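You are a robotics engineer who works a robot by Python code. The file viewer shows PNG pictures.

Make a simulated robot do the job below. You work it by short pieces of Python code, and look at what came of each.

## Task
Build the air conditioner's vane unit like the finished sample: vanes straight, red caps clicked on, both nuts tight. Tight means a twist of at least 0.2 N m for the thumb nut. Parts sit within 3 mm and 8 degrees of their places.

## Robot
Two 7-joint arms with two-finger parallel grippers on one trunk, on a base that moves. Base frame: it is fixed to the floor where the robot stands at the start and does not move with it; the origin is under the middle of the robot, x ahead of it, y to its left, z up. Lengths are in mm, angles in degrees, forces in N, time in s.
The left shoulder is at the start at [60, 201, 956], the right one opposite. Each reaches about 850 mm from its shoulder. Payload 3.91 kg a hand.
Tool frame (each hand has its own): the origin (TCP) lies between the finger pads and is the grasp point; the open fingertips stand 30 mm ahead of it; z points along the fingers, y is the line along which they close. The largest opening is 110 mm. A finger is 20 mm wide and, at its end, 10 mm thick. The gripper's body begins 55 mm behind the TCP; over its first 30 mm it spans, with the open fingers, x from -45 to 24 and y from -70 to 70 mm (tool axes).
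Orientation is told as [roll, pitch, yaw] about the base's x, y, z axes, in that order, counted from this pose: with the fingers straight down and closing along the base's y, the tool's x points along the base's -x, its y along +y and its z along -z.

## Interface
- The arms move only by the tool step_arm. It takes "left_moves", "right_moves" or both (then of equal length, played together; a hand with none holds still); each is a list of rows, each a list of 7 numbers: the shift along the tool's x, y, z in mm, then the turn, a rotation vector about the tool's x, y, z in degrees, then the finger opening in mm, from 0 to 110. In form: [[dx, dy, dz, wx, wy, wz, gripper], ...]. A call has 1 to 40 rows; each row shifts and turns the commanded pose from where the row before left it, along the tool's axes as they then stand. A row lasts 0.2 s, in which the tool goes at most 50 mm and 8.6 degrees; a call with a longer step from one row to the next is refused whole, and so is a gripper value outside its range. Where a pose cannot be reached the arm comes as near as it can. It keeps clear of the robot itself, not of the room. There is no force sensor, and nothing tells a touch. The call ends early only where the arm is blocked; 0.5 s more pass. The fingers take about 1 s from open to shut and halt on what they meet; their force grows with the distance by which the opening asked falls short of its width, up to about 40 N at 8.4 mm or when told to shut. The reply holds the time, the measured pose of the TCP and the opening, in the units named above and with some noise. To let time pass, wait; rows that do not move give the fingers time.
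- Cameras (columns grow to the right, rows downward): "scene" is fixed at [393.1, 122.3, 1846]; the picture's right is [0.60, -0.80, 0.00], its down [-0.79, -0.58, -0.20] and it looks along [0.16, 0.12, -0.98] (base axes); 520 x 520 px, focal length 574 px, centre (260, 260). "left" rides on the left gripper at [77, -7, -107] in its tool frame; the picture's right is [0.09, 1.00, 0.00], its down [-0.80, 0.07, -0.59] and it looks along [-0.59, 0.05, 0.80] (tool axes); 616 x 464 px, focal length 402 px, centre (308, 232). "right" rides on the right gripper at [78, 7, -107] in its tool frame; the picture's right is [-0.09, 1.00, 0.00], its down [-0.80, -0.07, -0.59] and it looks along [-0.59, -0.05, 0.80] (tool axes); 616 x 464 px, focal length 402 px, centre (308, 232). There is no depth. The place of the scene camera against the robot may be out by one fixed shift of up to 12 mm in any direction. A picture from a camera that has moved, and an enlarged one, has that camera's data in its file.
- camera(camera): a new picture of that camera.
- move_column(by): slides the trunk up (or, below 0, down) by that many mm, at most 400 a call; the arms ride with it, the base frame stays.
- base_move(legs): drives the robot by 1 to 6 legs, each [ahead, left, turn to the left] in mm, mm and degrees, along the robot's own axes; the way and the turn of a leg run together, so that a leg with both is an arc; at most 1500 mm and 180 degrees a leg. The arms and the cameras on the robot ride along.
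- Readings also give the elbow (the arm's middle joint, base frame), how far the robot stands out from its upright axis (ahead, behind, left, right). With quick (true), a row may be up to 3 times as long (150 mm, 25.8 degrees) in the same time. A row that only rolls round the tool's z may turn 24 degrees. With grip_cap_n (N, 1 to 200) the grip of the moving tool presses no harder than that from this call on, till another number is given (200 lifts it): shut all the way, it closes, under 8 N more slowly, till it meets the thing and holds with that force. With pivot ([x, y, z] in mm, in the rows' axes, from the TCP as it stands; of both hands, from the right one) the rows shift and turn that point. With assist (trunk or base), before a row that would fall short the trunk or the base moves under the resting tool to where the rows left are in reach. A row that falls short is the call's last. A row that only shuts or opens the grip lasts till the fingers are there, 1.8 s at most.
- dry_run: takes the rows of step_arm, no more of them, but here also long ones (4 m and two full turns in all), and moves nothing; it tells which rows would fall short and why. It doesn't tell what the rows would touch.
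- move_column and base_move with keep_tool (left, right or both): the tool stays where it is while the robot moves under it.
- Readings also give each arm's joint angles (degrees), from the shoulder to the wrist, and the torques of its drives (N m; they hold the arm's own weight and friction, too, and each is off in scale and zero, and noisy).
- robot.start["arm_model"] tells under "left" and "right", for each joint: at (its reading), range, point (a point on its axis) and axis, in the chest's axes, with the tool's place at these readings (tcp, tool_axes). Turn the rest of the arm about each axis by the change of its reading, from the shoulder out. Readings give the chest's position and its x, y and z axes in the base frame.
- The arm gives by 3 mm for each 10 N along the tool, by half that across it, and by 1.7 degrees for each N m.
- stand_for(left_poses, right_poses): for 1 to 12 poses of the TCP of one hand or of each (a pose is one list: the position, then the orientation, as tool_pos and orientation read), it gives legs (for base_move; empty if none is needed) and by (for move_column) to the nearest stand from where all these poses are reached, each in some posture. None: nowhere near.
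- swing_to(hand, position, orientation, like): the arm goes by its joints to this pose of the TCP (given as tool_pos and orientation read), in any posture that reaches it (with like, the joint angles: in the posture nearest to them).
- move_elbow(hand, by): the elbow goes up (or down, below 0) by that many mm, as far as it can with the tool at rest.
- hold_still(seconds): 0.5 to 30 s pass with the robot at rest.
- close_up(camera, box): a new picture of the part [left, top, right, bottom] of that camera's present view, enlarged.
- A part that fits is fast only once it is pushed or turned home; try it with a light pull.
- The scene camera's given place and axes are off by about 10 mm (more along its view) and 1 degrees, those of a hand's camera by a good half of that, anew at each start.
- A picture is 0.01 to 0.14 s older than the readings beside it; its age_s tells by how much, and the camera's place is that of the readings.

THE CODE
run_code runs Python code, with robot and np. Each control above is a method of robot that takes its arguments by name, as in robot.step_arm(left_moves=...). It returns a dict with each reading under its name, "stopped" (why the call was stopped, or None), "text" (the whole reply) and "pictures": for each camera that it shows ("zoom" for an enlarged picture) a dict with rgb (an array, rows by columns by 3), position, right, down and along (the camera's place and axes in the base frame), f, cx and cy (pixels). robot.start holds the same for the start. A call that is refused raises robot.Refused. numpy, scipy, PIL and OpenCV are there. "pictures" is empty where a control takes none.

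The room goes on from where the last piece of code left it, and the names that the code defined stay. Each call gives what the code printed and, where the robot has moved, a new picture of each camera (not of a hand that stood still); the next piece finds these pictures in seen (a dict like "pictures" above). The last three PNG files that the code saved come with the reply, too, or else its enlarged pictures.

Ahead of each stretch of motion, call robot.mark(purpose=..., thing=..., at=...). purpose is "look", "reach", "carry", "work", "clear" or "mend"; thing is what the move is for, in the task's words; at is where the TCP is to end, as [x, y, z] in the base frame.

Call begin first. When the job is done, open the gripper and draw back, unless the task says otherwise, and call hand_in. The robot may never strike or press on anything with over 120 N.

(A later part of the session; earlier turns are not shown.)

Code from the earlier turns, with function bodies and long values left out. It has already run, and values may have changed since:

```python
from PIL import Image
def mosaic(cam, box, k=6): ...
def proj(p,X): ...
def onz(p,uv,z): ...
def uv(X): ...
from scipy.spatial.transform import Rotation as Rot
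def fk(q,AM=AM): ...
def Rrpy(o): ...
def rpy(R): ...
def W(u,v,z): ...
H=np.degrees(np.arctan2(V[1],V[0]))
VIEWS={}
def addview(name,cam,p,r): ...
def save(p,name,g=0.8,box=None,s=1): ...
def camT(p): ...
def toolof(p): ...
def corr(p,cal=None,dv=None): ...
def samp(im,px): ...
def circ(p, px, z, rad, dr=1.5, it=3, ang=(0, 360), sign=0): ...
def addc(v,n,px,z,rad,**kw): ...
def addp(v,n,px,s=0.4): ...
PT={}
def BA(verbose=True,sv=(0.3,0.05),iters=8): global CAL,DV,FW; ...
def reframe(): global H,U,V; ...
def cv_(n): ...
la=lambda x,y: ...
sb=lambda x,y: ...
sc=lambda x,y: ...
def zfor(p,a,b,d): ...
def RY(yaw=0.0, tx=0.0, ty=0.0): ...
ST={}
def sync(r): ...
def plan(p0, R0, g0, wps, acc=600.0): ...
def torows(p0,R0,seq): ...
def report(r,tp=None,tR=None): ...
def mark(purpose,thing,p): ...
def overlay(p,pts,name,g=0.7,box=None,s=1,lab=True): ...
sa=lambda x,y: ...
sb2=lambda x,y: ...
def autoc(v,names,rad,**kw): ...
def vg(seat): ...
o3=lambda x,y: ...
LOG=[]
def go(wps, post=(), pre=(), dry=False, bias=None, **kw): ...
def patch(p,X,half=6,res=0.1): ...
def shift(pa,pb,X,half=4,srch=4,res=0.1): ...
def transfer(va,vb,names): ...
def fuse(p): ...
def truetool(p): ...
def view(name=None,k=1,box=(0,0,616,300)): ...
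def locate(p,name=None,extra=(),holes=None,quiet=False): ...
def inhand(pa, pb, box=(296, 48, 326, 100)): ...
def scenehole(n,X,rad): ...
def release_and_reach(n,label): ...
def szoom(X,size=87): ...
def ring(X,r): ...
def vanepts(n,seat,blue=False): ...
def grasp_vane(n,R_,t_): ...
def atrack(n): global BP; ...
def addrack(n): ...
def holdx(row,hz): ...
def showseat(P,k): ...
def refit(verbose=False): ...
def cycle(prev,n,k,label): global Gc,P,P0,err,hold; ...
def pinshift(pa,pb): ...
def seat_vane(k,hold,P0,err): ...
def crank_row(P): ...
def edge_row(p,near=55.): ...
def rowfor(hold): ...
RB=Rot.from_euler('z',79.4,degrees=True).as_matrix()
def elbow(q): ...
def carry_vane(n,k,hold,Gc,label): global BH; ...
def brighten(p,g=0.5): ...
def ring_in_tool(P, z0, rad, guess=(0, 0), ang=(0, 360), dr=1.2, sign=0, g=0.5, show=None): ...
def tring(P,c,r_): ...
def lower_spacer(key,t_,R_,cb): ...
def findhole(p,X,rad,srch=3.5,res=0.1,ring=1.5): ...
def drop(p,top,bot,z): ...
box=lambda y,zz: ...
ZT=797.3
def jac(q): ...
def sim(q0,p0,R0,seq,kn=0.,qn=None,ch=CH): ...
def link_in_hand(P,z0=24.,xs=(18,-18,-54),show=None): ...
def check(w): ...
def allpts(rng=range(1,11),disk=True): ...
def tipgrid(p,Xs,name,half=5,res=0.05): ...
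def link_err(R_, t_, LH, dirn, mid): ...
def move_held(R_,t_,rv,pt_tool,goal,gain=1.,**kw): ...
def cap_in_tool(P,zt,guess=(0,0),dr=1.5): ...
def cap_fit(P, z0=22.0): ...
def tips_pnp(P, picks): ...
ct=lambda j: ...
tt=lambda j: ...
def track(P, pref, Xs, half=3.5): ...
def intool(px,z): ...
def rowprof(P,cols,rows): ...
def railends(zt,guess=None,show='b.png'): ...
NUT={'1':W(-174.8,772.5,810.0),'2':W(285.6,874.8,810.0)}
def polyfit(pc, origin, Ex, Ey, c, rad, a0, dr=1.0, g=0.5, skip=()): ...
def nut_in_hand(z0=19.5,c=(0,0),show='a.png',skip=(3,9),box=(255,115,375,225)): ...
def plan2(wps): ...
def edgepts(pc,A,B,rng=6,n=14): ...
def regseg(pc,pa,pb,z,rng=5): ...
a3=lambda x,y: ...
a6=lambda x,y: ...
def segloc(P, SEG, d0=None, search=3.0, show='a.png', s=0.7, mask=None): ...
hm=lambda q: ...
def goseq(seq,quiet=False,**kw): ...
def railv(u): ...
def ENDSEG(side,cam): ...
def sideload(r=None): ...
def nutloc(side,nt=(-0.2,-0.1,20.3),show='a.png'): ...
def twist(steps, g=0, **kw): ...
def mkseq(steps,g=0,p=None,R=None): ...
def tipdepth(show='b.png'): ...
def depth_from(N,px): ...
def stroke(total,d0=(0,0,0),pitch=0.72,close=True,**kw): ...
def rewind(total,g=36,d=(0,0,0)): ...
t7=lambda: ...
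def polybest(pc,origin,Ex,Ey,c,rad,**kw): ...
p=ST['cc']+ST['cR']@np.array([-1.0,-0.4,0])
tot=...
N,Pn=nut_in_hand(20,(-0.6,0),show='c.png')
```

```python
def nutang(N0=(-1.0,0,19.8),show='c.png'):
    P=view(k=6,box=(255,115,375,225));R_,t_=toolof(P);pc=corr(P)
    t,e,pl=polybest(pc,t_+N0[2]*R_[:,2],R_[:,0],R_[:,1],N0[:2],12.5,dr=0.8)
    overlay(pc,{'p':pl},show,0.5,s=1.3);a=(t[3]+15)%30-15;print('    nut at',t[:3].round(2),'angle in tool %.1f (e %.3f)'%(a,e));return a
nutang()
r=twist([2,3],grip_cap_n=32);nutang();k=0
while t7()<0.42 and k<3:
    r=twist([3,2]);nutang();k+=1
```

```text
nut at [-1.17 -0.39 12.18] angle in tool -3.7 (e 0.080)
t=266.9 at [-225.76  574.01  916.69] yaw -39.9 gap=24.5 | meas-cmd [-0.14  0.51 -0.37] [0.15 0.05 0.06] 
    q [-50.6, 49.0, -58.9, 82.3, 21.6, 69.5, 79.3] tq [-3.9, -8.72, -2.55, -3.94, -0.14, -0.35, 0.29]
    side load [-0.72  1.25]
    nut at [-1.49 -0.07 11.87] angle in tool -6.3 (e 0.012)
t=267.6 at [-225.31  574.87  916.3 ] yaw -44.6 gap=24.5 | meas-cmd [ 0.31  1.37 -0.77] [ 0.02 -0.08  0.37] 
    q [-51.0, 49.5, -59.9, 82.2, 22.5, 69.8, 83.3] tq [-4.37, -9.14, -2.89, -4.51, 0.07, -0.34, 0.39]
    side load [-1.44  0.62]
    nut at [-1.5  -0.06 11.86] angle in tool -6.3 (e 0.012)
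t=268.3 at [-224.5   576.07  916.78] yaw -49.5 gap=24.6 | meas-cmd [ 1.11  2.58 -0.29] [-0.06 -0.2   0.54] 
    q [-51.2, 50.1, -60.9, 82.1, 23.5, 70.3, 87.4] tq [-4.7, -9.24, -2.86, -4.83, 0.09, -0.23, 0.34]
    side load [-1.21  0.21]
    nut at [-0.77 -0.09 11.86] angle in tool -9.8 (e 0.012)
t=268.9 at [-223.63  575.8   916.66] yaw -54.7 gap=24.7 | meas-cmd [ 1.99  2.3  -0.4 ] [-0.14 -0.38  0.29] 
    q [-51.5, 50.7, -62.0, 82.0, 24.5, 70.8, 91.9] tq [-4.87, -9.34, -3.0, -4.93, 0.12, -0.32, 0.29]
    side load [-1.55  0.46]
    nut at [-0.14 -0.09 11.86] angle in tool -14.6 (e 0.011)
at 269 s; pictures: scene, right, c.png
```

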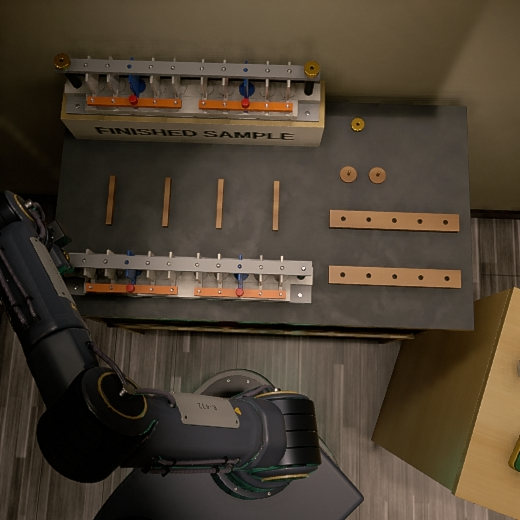

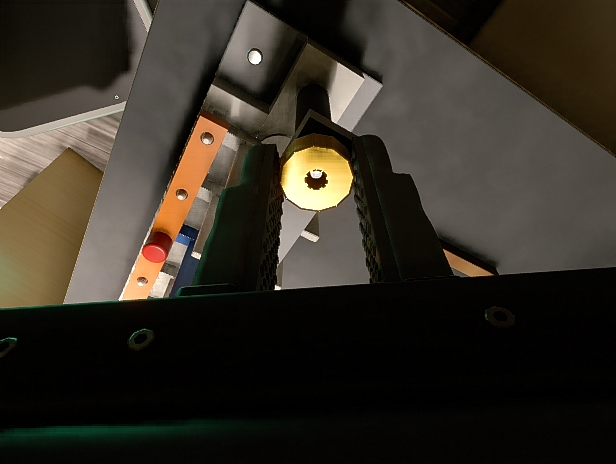

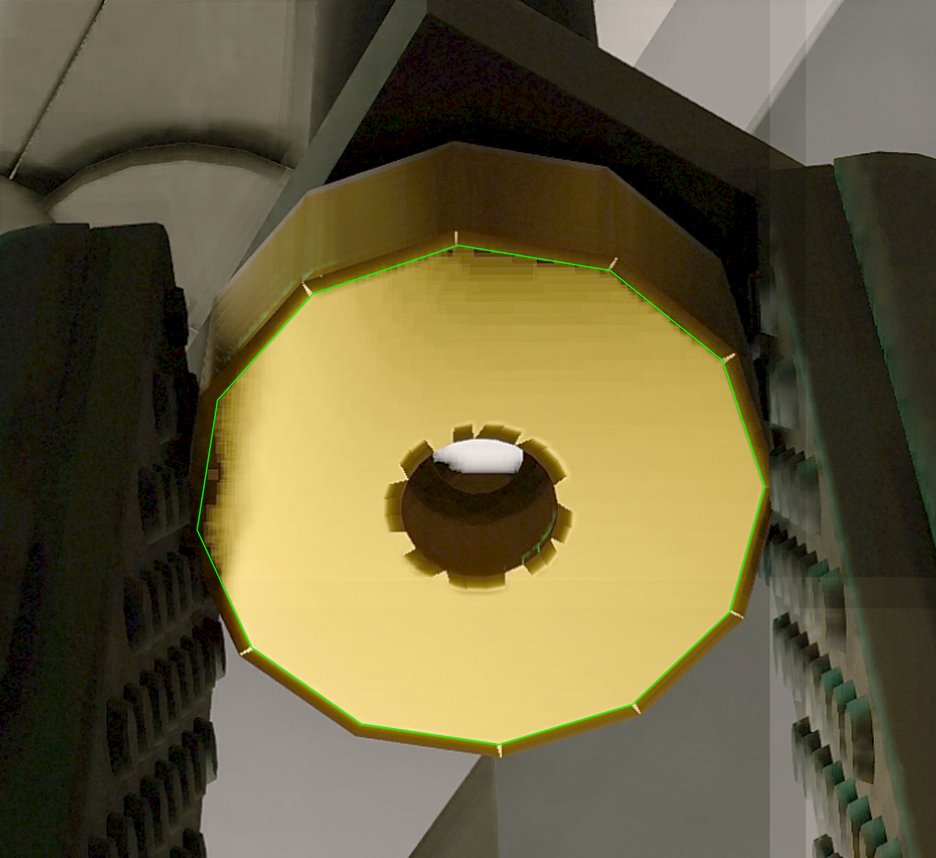

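```python
tq7=np.array([l['tq'][6] for l in LOG[:-5]]);print('free reading mean %.3f sd %.3f'%(tq7.mean(),tq7.std()))
r=twist([4,6,5],grip_cap_n=200);a_prev=nutang((-0.4,0,19.8))
for k in range(4):
    r=twist([3,2]);a=nutang((-0.4,0,19.8))
    if t7()>=0.45 or (a<-7 and k>0):break
```

```text
free reading mean 0.031 sd 0.035
t=270.0 at [-224.29  574.99  918.11] yaw -70.3 gap=23.9 | meas-cmd [1.33 1.49 1.04] [-0.12 -0.19 -0.3 ] 
    q [-53.1, 53.0, -66.3, 82.1, 28.6, 72.0, 104.7] tq [-4.21, -9.61, -3.35, -4.74, -0.15, -0.5, 0.03]
    side load [-0.94  1.87]
    nut at [-0.73 -0.03 11.85] angle in tool -0.3 (e 0.010)
t=270.7 at [-224.41  574.69  916.74] yaw -75.1 gap=23.2 | meas-cmd [ 1.21  1.19 -0.32] [-0.09 -0.35 -0.08] 
    q [-53.6, 53.9, -67.4, 81.9, 29.4, 72.4, 109.1] tq [-4.37, -9.42, -3.23, -5.08, 0.04, -0.57, 0.11]
    side load [-1.82  1.65]
    nut at [-1.06  0.01 11.83] angle in tool -4.9 (e 0.012)
t=271.3 at [-224.4   574.79  916.84] yaw -79.4 gap=23.4 | meas-cmd [ 1.22  1.29 -0.22] [-0.09 -0.19  0.59] 
    q [-53.7, 54.2, -68.1, 82.0, 30.3, 72.6, 112.6] tq [-3.91, -8.75, -3.48, -3.83, 0.1, -0.56, 0.44]
    side load [-2.    1.48]
    nut at [-1.1   0.   11.84] angle in tool -8.3 (e 0.011)
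at 271 s; pictures: scene, right, c.png
```

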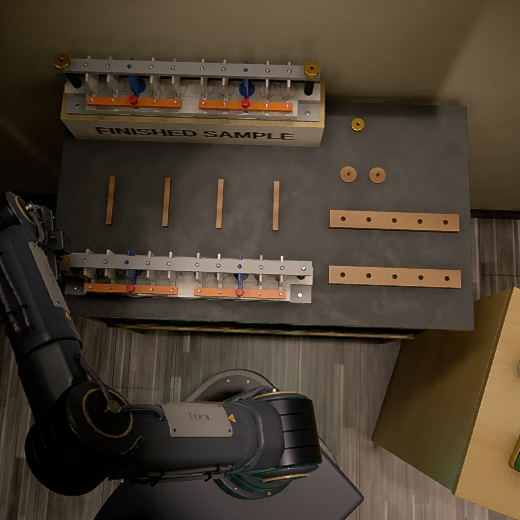

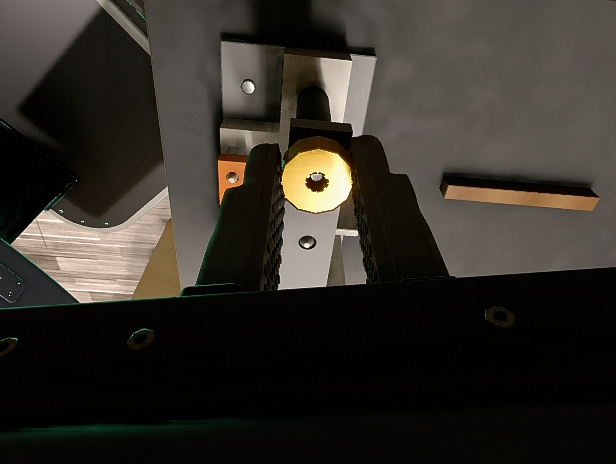

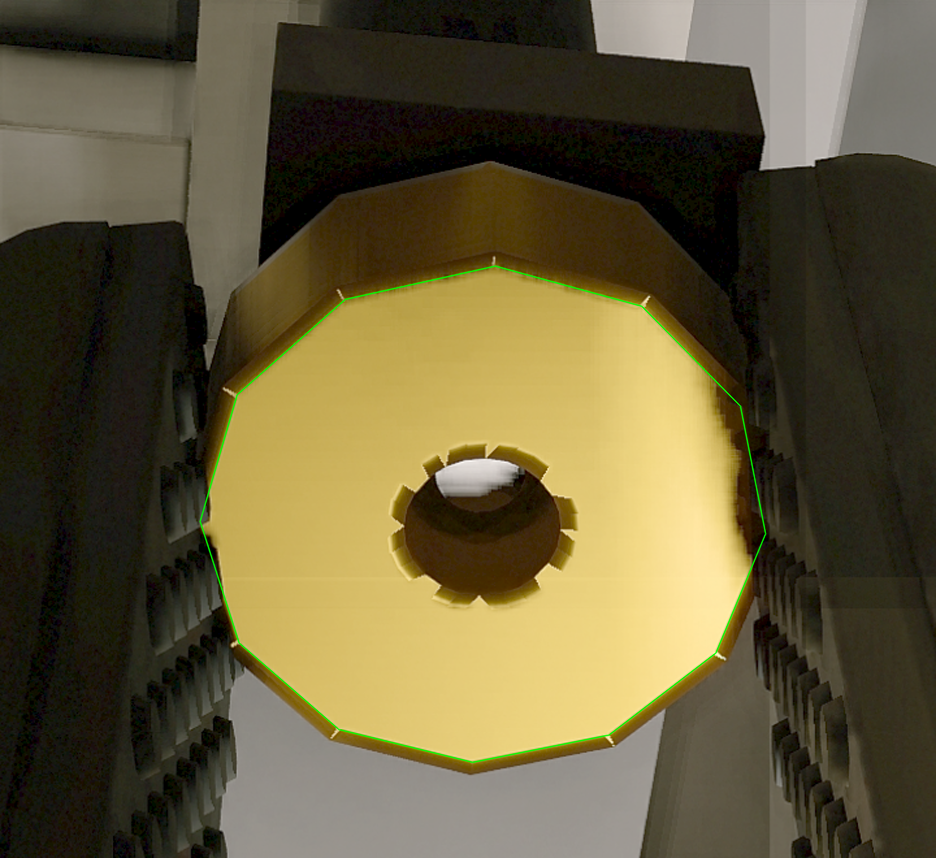

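```python
print([l for l in ST['r']['text'].split('\n') if 'stands' in l or 'robot x' in l])
hd=np.radians(79.4);ah=np.array([np.cos(hd),np.sin(hd)]);rb=np.array(ST['r']['robot x, y, heading'][:2])
print('tcp ahead',(ST['p'][:2]-rb)@ah,'dir in tool',ST['R'].T@np.r_[ah,0])
S=corr(VIEWS['S0']);print(S['rgb'].shape)
m=mosaic('scene',[300,60,520,260],4);m['cam']='scene';m=corr(m)
pts={}
for v in (900,933,960,1000):
    pts['f%d'%v]=np.array([W(620,v,0),W(1100,v,0)])
pts['t']=np.array([W(220,933,ZT),W(540,933,ZT)])
overlay(m,pts,'a.png',0.45,s=1.3)
for k,v in pts.items():print(k,proj(m,v)*1.3)
```

```text
['robot x, y, heading: [133.6, 26.9, 79.4]', 'stands out: [589.0, 287.0, 357.0, 298.0]']
tcp ahead 516.1129488926387 dir in tool [ 0.56  0.83 -0.  ]
(1770, 2640, 3)
f900 [[ 625.34  857.23]
 [1387.33  883.69]]
f933 [[ 624.5   807.02]
 [1383.92  833.2 ]]
f960 [[ 623.83  766.2 ]
 [1381.15  792.15]]
f1000 [[ 622.83  706.12]
 [1377.08  731.74]]
t [[121.83 197.47]
 [976.43 224.41]]
at 271 s; pictures: a.png
```

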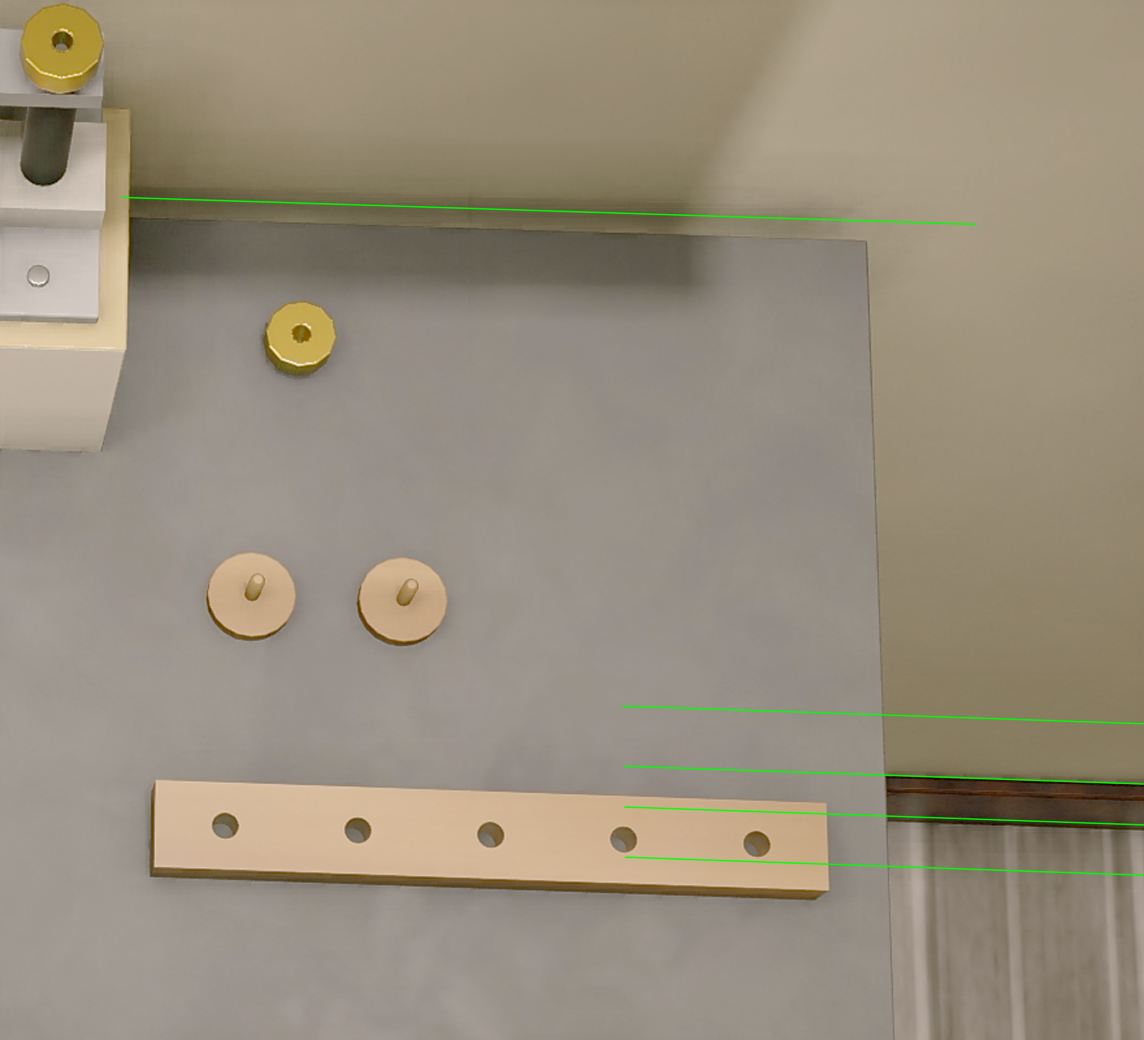

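```python
z=szoom(W(-20,620,850),size=260);z=dict(z);z['rgb']=np.array(Image.open('curs.png'))
q=np.array([-15.7,25.2,-37.1,100.7,-5.4,52.4,-60.2]);p,R,Pj=fk(q);tcp=W(-18.28,672.17,860.9)
Pw=[tcp+RB@(x-p) for x in Pj];print([uv(x).round() for x in Pw])
q2=q.copy();q2[5]+=1;ax=RB@Rot.from_matrix(fk(q2)[1]@R.T).as_rotvec();ax/=np.linalg.norm(ax);print('axis6',uv(ax))
e1=np.cross(ax,[0,0,1]);e1/=np.linalg.norm(e1);e2=np.cross(ax,e1);a=np.linspace(0,2*np.pi,60)
pts={'w':Pw[5]}
for s in (-35,35):pts['c%d'%s]=Pw[5]+s*ax+45*(np.outer(np.cos(a),e1)+np.outer(np.sin(a),e2))
overlay(z,pts,'a.png',0.8,box=(130,30,390,260),s=4)
```

```text
[array([113., 271., 803.]), array([153., 310., 955.]), array([ 138.,  354., 1045.]), array([ 104.,  456., 1255.]), array([  65.,  525., 1195.]), array([ -18.,  671., 1066.]), array([-18., 672., 996.])]
axis6 [-0.87 -0.5  -0.  ]
at 271 s; pictures: a.png
```

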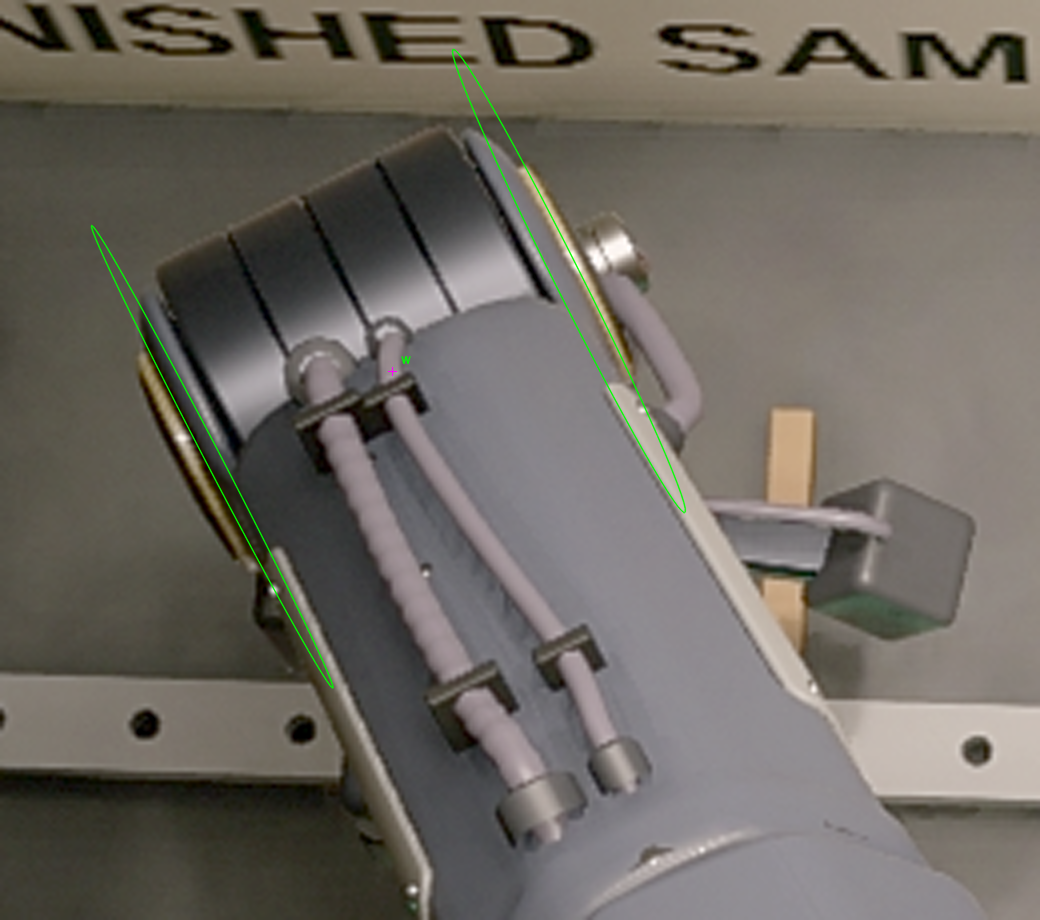

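```python
NUT['2']=W(285.74,874.44,810.2)
print('pedestal corner',uv(onz(m,(127/1.3,349/1.3),887)),uv(onz(m,(102/1.3,451/1.3),ZT)))
c=uv(ST['cc'])
w=[dict(p=W(c[0],c[1],972),v=140,b=30),
   dict(p=W(280,765,965),R=RY(3),g=42,v=245,b=90),
   dict(p=W(288,856,868),v=110)]
seq=plan(ST['cc'],ST['cR'],38,w);Q=sim(ST['r']['right_joint angles'],ST['cc'],ST['cR'],seq)
for s,q in zip(seq,Q[1:]):print(uv(s[0]).round(0),((rpy(s[1])[2]-H+180)%360-180).round(0),q.round(0),elbow(q).round())
check(w)
```

```text
pedestal corner [214.41 831.48 887.  ] [214.35 831.53 797.3 ]
[-226.  573.  929.] -80.0 [-54.  53. -69.  81.  30.  74. 113.] [ -56.  324. 1220.]
[-224.  574.  954.] -80.0 [-55.  52. -70.  78.  28.  78. 114.] [ -49.  323. 1226.]
[-212.  579.  969.] -78.0 [-55.  50. -71.  78.  27.  79. 112.] [ -38.  325. 1234.]
[-183.  590.  971.] -73.0 [-55.  46. -72.  82.  24.  78. 104.] [ -20.  331. 1245.]
[-139.  606.  971.] -66.0 [-55.  41. -73.  87.  19.  75.  94.] [   7.  342. 1259.]
[-96. 623. 970.] -59.0 [-53.  35. -74.  91.  15.  73.  83.] [  35.  354. 1269.]
[-52. 639. 970.] -51.0 [-51.  30. -75.  93.  10.  71.  73.] [  63.  366. 1276.]
[ -8. 656. 969.] -44.0 [-48.  25. -75.  94.   6.  70.  63.] [  91.  379. 1280.]
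[ 36. 673. 968.] -37.0 [-44.  20. -75.  95.   2.  70.  52.] [ 117.  390. 1281.]
[ 80. 689. 968.] -30.0 [-38.  17. -74.  93.  -0.  70.  40.] [ 137.  401. 1280.]
[123. 706. 967.] -23.0 [-29.  15. -72.  91.  -1.  71.  27.] [ 149.  413. 1277.]
[167. 722. 967.] -16.0 [-19.  15. -69.  88.   1.  72.  12.] [ 154.  427. 1272.]
[210. 739. 965.] -8.0 [ -7.  17. -66.  83.   4.  73.  -4.] [ 155.  447. 1264.]
[243. 758. 958.] -2.0 [  4.  20. -62.  78.   9.  74. -17.] [ 154.  472. 1251.]
[260. 772. 949.] 3.0 [ 11.  23. -59.  74.  12.  75. -25.] [ 154.  492. 1239.]
[269. 783. 941.] 3.0 [ 15.  26. -58.  72.  14.  75. -27.] [ 153.  507. 1229.]
[277. 795. 930.] 3.0 [ 19.  29. -57.  69.  17.  75. -28.] [ 153.  522. 1217.]
[282. 808. 918.] 3.0 [ 22.  31. -55.  66.  19.  75. -29.] [ 153.  537. 1204.]
[285. 822. 904.] 3.0 [ 25.  35. -54.  63.  21.  75. -30.] [ 154.  552. 1190.]
[286. 836. 889.] 3.0 [ 28.  38. -53.  60.  23.  76. -30.] [ 155.  566. 1174.]
[287. 850. 874.] 3.0 [ 30.  41. -51.  56.  24.  76. -30.] [ 157.  579. 1157.]
[288. 856. 868.] 3.0 [ 32.  42. -51.  54.  25.  76. -29.] [ 158.  584. 1150.]
22 rows; end [ 32.  42. -51.  54.  25.  76. -29.] max/row [11.6  5.4  3.7  5.   4.6  3.6 15.4] min elbow z 1150
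22 every row is in reach
at 271 s; pictures: scene
```

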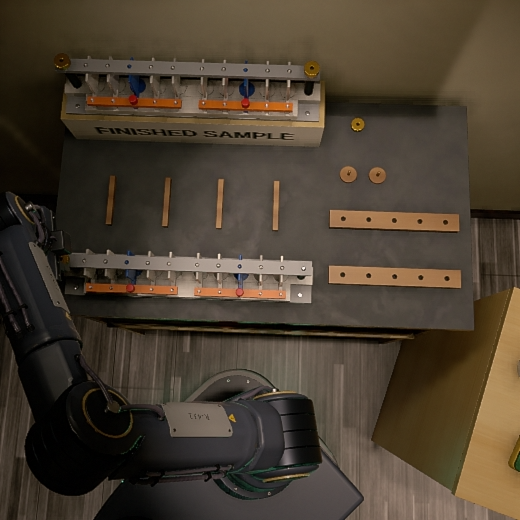

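```python
mark('clear','left thumb nut',W(c[0],c[1],972))
go([],pre=[38])
mark('reach','right thumb nut',W(285.7,874.4,830))
Rm=RY(-38)
w=[dict(p=W(c[0],c[1],972),v=140,b=30),
   dict(p=W(30,668,969),R=Rm,v=240,b=60),
   dict(p=W(284,762,965),R=RY(3),g=42,v=170,b=80),
   dict(p=W(288,853,868),v=110)]
r=go(w)
P=view(k=2,box=(0,0,616,300));save(P,'a.png',0.6)
zL=szoom(W(-190,575.67,885),size=87);save(zL,'b.png',0.6,s=2)
```

```text
t=272.0 (1 rows, 0.7s) at [-224.99  574.95  915.74] rpy=[ -0.16  -0.31 -80.3 ] gap=38.1 | meas-cmd [ 0.62  1.45 -1.33] [-0.11 -0.33 -0.3 ]
    q [-53.7, 54.4, -68.3, 82.0, 30.5, 72.7, 113.4] tq [-5.04, -9.03, -3.12, -3.77, -0.02, 0.03, 0.06] chest z 955.3
t=278.0 (24 rows, 6.0s) at [291.35 851.47 867.16] rpy=[-0.09  0.04  2.78] gap=42.2 | meas-cmd [ 3.35 -1.53 -0.84] [-0.04 -0.09 -0.22]
    q [30.7, 41.2, -51.4, 56.8, 24.6, 74.8, -29.2] tq [-3.3, -13.18, -1.96, -4.4, -0.14, 0.14, 0.08] chest z 956.3
at 278 s; pictures: scene, right, a.png, b.png
```

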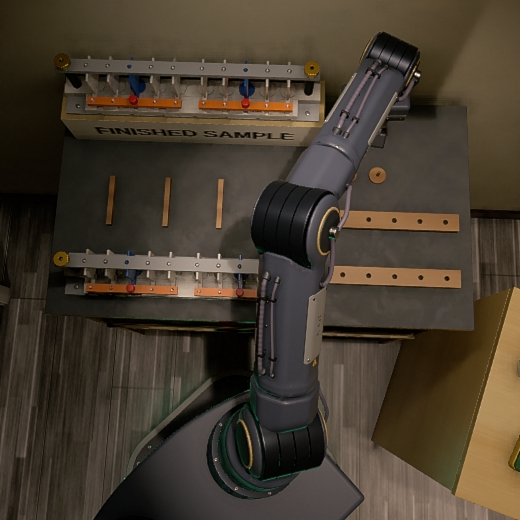

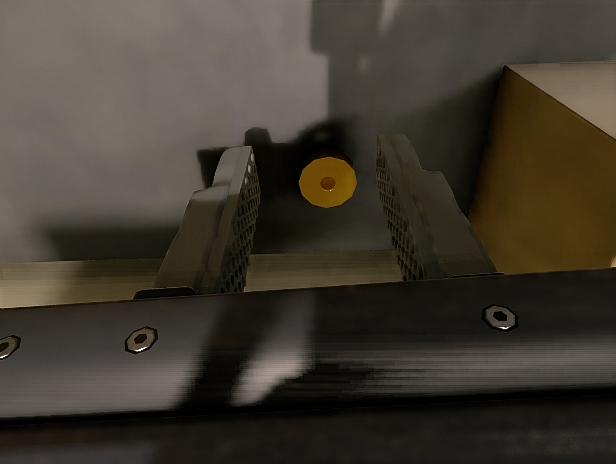

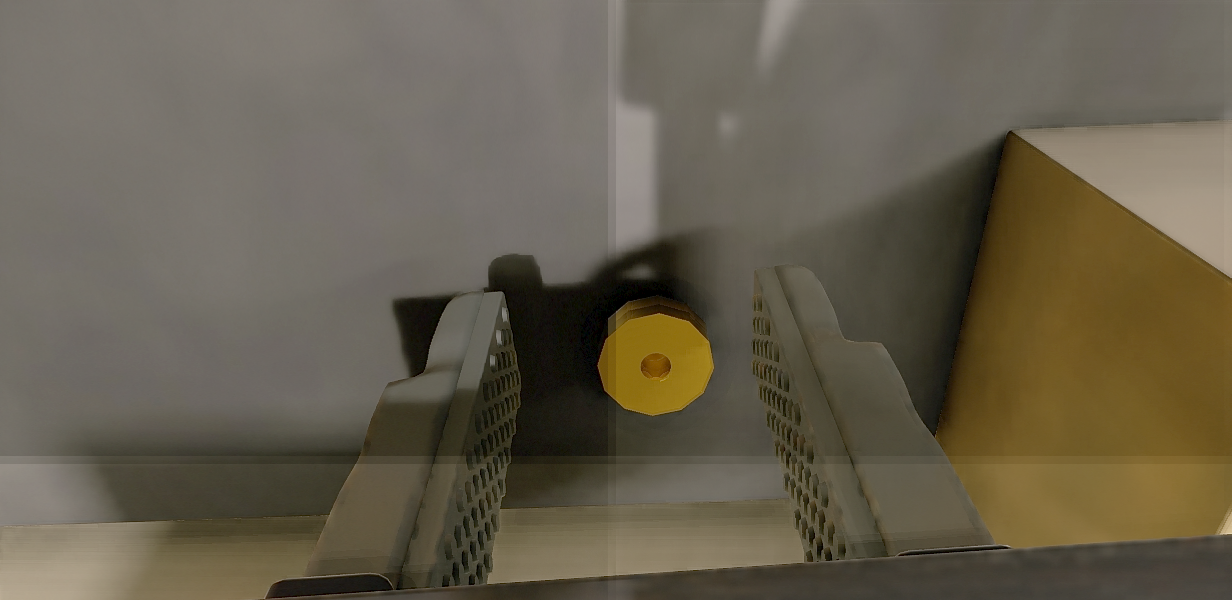

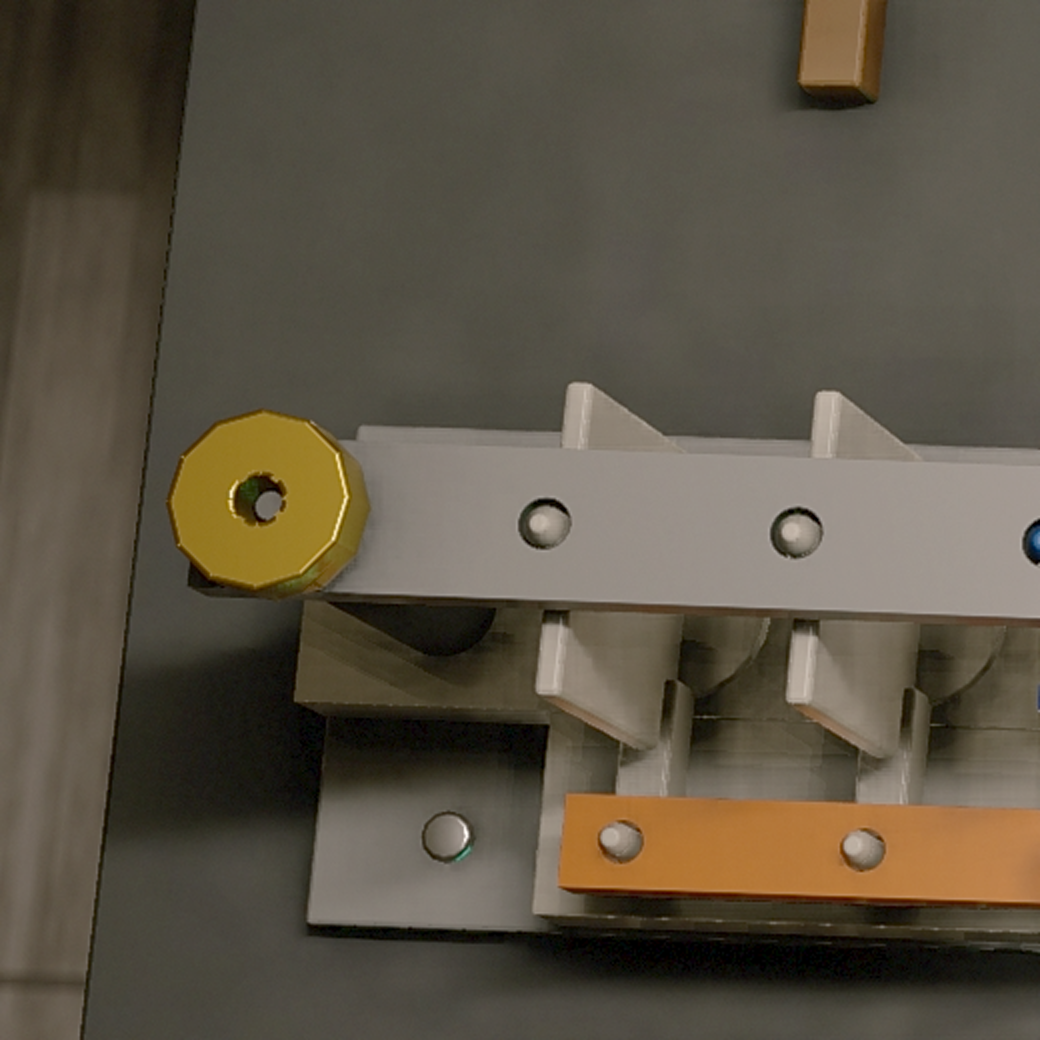

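```python
P=view(k=6,box=(285,135,375,222));R_,t_=toolof(P);pc=corr(P);res=[]
for z0 in (55,57,59):
    Xz=R_.T@(onz(pc,((328-285)*6,(183-135)*6),t_[2]-z0)-t_)
    t,e,pl=polybest(pc,t_+z0*R_[:,2],R_[:,0],R_[:,1],Xz[:2],12.55);print(z0,t,e);res.append(t)
res=np.array(res);z0=np.interp(12.565,res[:,2],(55,57,59));Nh=np.array([np.interp(z0,(55,57,59),res[:,0]),np.interp(z0,(55,57,59),res[:,1]),z0]);print(Nh,uv(t_),'true tcp',uv(NUT['2']-R_@Nh))
overlay(pc,{'p':pl},'a.png',0.5,s=1.5)
tcp=NUT['2']-R_@Nh;zc=tcp[2]+205
z=szoom(tcp+[0,0,170],size=130)
pts={'l%d'%k:np.array([W(230,uv(tcp)[1]+k,zc),W(350,uv(tcp)[1]+k,zc)]) for k in (40,50,60)};pts['w']=tcp+[0,0,205]
overlay(z,pts,'b.png',0.6,s=2)
```

```text
55 [-22.03   3.91  12.41  -8.07] 0.008521877942851752
57 [-23.18   3.92  12.57  -8.12] 0.00920827864706375
59 [-24.34   3.94  12.73  21.92] 0.009716612841211614
[-23.13   3.92  56.91] [290.87 852.2  867.63] true tcp [290.72 851.59 867.14]
at 278 s; pictures: a.png, b.png
```

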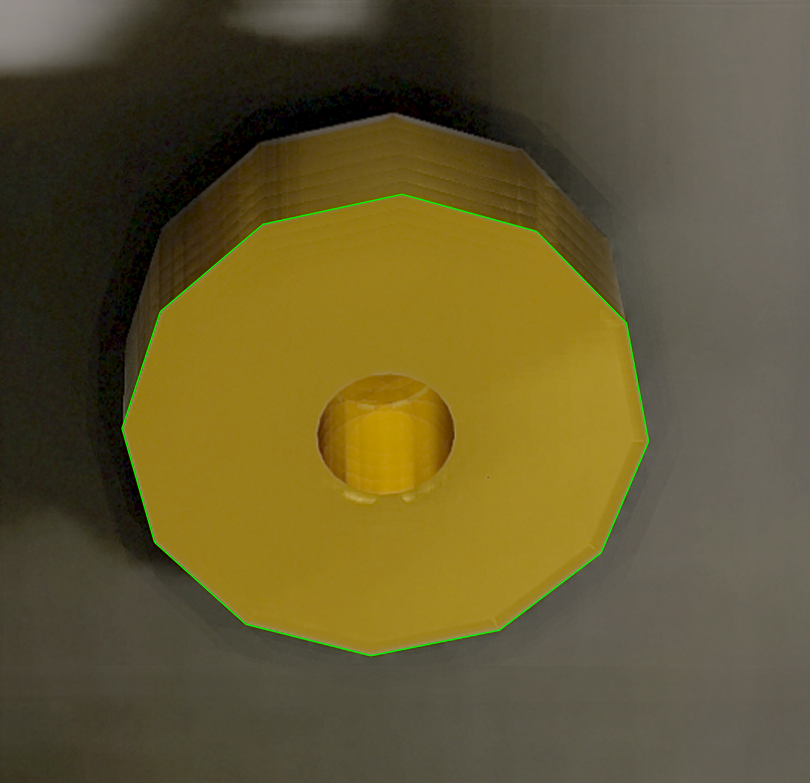

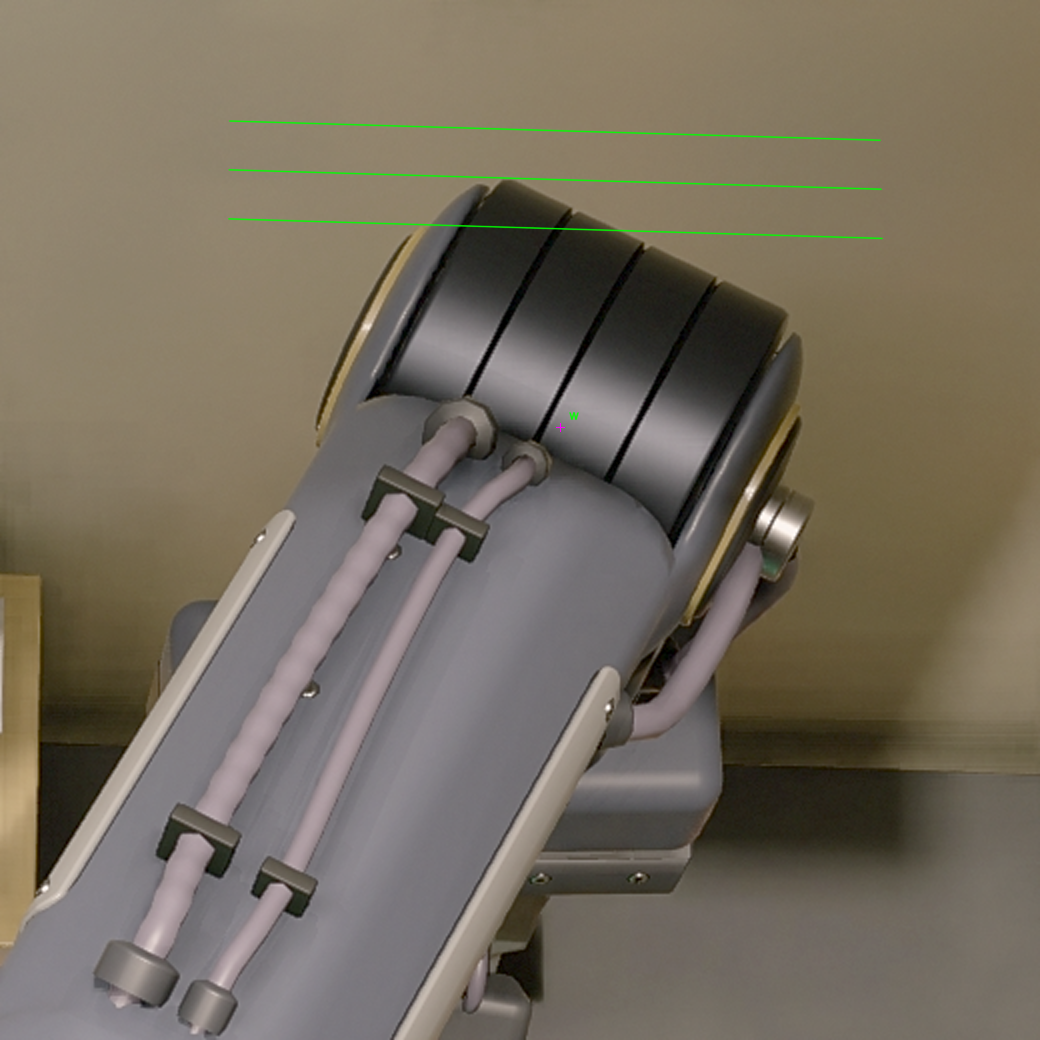

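```python
d=R_@np.array([-22.9,4.2,37.2]);print(uv(d))
Rn=Rot.from_euler('z',3,degrees=True).as_matrix()@ST['cR']
r=go([dict(p=ST['cc']+np.r_[d[:2],-17],R=Rn,g=38,v=55,b=9),dict(p=ST['cc']+d,v=40)],post=[0])
N,Pn=nut_in_hand(19.7,(0,0),show='a.png')
```

```text
[ -5.27  22.63 -37.23]
t=280.3 (7 rows, 2.3s) at [286.28 875.66 830.51] rpy=[-0.03  0.07  5.74] gap=24.3 | meas-cmd [ 3.54  0.03 -0.26] [-0.06 -0.04 -0.26]
    q [34.6, 47.1, -48.3, 51.2, 26.3, 73.8, -30.6] tq [-3.82, -13.88, -1.9, -4.19, -0.09, 0.06, 0.03] chest z 956.3
nut top in tool [-3.01 -0.09 24.77] angle 25.1 e 0.054 bore (array([-2.61, -0.14, 24.77]), np.float64(3.4924932739193113), np.float64(0.027402104038592334))
at 280 s; pictures: scene, right, a.png
```

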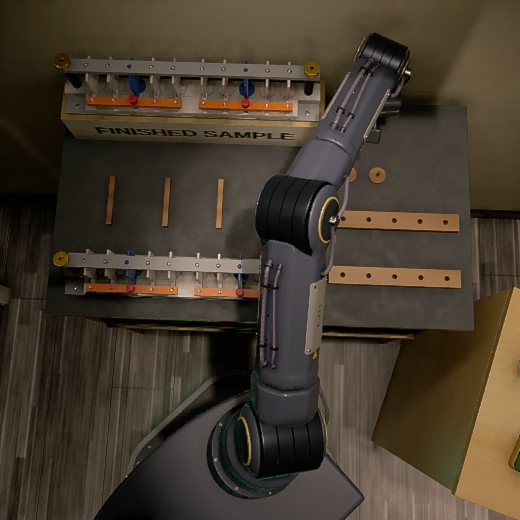

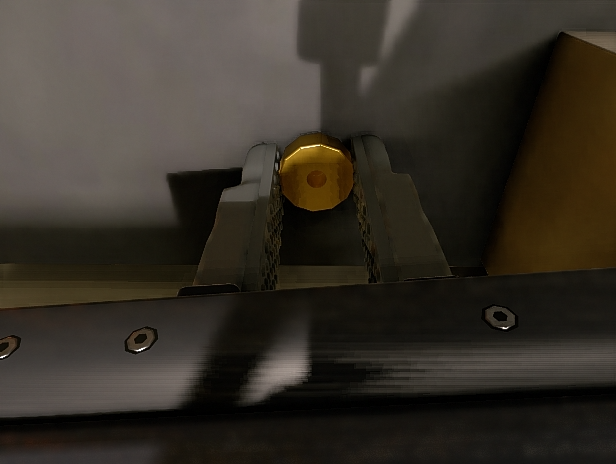

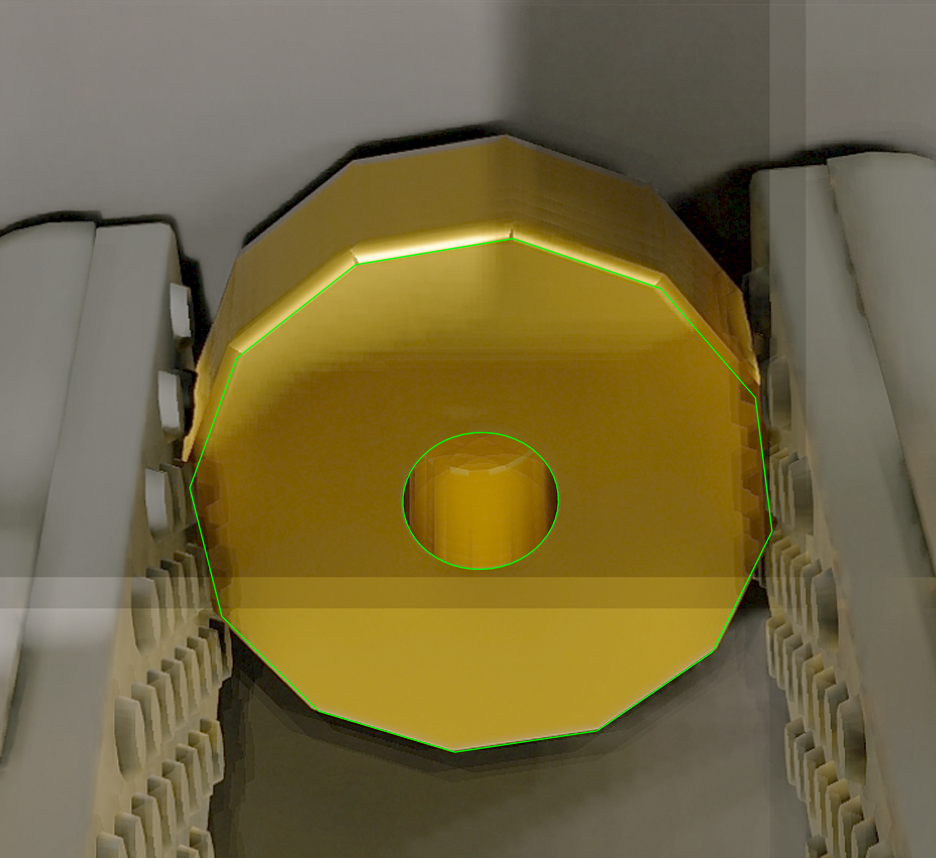

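```python
for yw in (185,):
    w=[dict(p=W(286,858,880),v=110,b=25),
       dict(p=W(282,775,955),R=RY(60),v=250,b=50),
       dict(p=W(182,575,961),R=RY(yw),v=250)]
    seq=plan2(w);Q=sim(ST['r']['right_joint angles'],ST['cc'],ST['cR'],seq)
    for s,q in zip(seq,Q[1:]):print(uv(s[0]).round(0),((rpy(s[1])[2]-H)%360).round(0),q.round(0),elbow(q).round())
    s2=[(seq[-1][0]-[0,0,z_],seq[-1][1],0) for z_ in (20,40)];s2+=mkseq([23]*16,0,s2[-1][0],s2[-1][1])
    Q2=sim(Q[-1],seq[-1][0],seq[-1][1],s2)
    for q in Q2[2::2]:print(q.round(),elbow(q).round())
check(w)
```

```text
[283. 871. 842.] 6.0 [ 34.  46. -49.  52.  26.  74. -31.] [ 160.  596. 1132.]
[285. 864. 862.] 6.0 [ 33.  43. -50.  53.  25.  76. -31.] [ 160.  587. 1145.]
[286. 857. 878.] 7.0 [ 31.  41. -50.  54.  24.  77. -32.] [ 160.  580. 1156.]
[286. 849. 888.] 12.0 [ 30.  39. -50.  57.  22.  77. -37.] [ 161.  571. 1167.]
[285. 837. 899.] 19.0 [ 29.  36. -49.  60.  20.  76. -44.] [ 162.  559. 1181.]
[284. 825. 910.] 28.0 [ 27.  33. -49.  63.  17.  75. -51.] [ 165.  546. 1195.]
[284. 812. 921.] 36.0 [ 26.  29. -48.  65.  14.  75. -59.] [ 169.  532. 1208.]
[283. 800. 933.] 44.0 [ 24.  26. -48.  68.  11.  75. -66.] [ 173.  517. 1220.]
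[283. 787. 944.] 52.0 [ 23.  23. -47.  70.   8.  75. -73.] [ 179.  503. 1230.]
[281. 776. 952.] 59.0 [ 22.  20. -46.  72.   6.  75. -78.] [ 184.  489. 1239.]
[277. 765. 955.] 66.0 [ 20.  18. -45.  75.   3.  74. -84.] [ 189.  476. 1247.]
[271. 752. 956.] 74.0 [ 18.  15. -44.  79.   0.  73. -89.] [ 194.  462. 1253.]
[264. 739. 956.] 82.0 [ 17.  12. -43.  82.  -2.  72. -95.] [ 201.  447. 1260.]
[258. 726. 956.] 90.0 [  15.    9.  -42.   86.   -5.   71. -101.] [ 209.  433. 1265.]
[251. 713. 957.] 99.0 [  14.    6.  -41.   89.   -8.   70. -106.] [ 217.  419. 1269.]
[245. 700. 957.] 107.0 [  12.    3.  -40.   92.  -11.   70. -111.] [ 225.  405. 1271.]
[238. 687. 958.] 115.0 [  11.    1.  -38.   95.  -13.   69. -116.] [ 234.  392. 1273.]
[231. 674. 958.] 123.0 [  10.   -2.  -37.   98.  -16.   69. -121.] [ 243.  379. 1274.]
[225. 661. 958.] 131.0 [   8.   -5.  -36.  101.  -18.   70. -127.] [ 252.  366. 1274.]
[218. 648. 959.] 140.0 [   7.   -7.  -34.  104.  -20.   70. -132.] [ 262.  354. 1272.]
[212. 634. 959.] 148.0 [   6.  -10.  -33.  106.  -22.   70. -137.] [ 271.  343. 1271.]
[205. 621. 960.] 156.0 [   4.  -12.  -32.  109.  -24.   71. -142.] [ 281.  332. 1268.]
[199. 608. 960.] 164.0 [   3.  -15.  -31.  111.  -25.   72. -147.] [ 290.  322. 1264.]
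[192. 595. 960.] 172.0 [   1.  -17.  -29.  114.  -27.   73. -152.] [ 300.  313. 1260.]
[187. 584. 961.] 179.0 [  -0.  -19.  -28.  115.  -28.   73. -156.] [ 309.  306. 1256.]
[183. 577. 961.] 184.0 [  -1.  -20.  -28.  117.  -28.   74. -158.] [ 314.  302. 1253.]
[182. 575. 961.] 185.0 [  -1.  -20.  -27.  117.  -28.   74. -159.] [ 316.  301. 1252.]
[  -1.  -17.  -32.  122.  -29.   65. -160.] [ 304.  314. 1258.]
[   8.  -16.  -25.  122.  -26.   64. -117.] [ 289.  311. 1265.]
[ 16. -15. -19. 122. -24.  63. -74.] [ 276.  310. 1271.]
[ 24. -14. -13. 122. -22.  62. -30.] [ 265.  308. 1275.]
[ 31. -14.  -7. 122. -20.  61.  14.] [ 255.  307. 1278.]
[ 38. -14.  -1. 122. -18.  60.  58.] [ 245.  307. 1281.]
[ 45. -14.   5. 122. -16.  60. 102.] [ 235.  306. 1284.]
[ 53. -14.  11. 122. -14.  59. 145.] [ 224.  306. 1286.]
[ 61. -15.  17. 122. -12.  59. 189.] [ 212.  306. 1289.]
27 rows; end [  -1.  -20.  -27.  117.  -28.   74. -159.] max/row [1.7 3.2 1.3 3.5 2.9 1.3 7.6] min elbow z 1124
27 every row is in reach
at 280 s; pictures: scene
```

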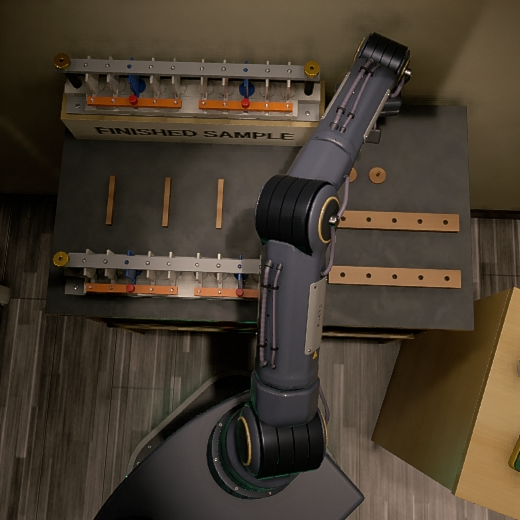

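```python
w=[dict(p=W(285,858,880),v=110,b=25),
   dict(p=W(281,775,955),R=RY(58),v=250,b=50),
   dict(p=W(182.5,575.5,961),R=RY(181),v=250)]
mark('carry','right thumb nut',W(183.3,575.67,920))
r=go(w);print([l for l in r['text'].split('\n') if 'allow' in l])
P=view(k=6,box=(150,0,530,280))
R1,t1=segloc(P,ENDSEG('2',corr(P)['position']),mask=hm,search=4.2,s=0.6)
pf=corr(P,None,P['dv']);X=W(183.27,575.68,892.3)
stp=circ(brighten(pf,0.5),proj(pf,X),892.3,2.0,dr=0.6,it=3);print('stud',stp[1:3],uv(stp[3]))
overlay(pf,{'s':ring(stp[3],stp[1]),'h':ring(PT['q11'],3.75)},'b.png',0.5,box=(750,550,1250,1300),s=1.5)
```

```text
t=286.0 (27 rows, 5.7s) at [185.56 574.43 961.03] rpy=[   0.34   -0.35 -179.41] gap=24.3 | meas-cmd [ 3.06 -1.07  0.03] [-0.34 -0.35 -0.41]
    q [-2.9, -20.0, -28.4, 116.7, -28.8, 74.4, -154.4] tq [-0.16, -0.59, 2.95, -4.31, -0.16, 0.08, 0.0] chest z 955.7
["right joints allow a turn about the tool's z of: [360.0, -50.0]"]
edges n=137 med 0.59 px; true [183.63 578.17 961.73] [   0.25   -0.69 -179.38] true-cmd [1.13 2.67 0.73]
stud (np.float64(2.1184927951745753), np.float64(0.16597300568392914)) [183.1 575.8 892.3]
at 286 s; pictures: scene, right, a.png, b.png
```

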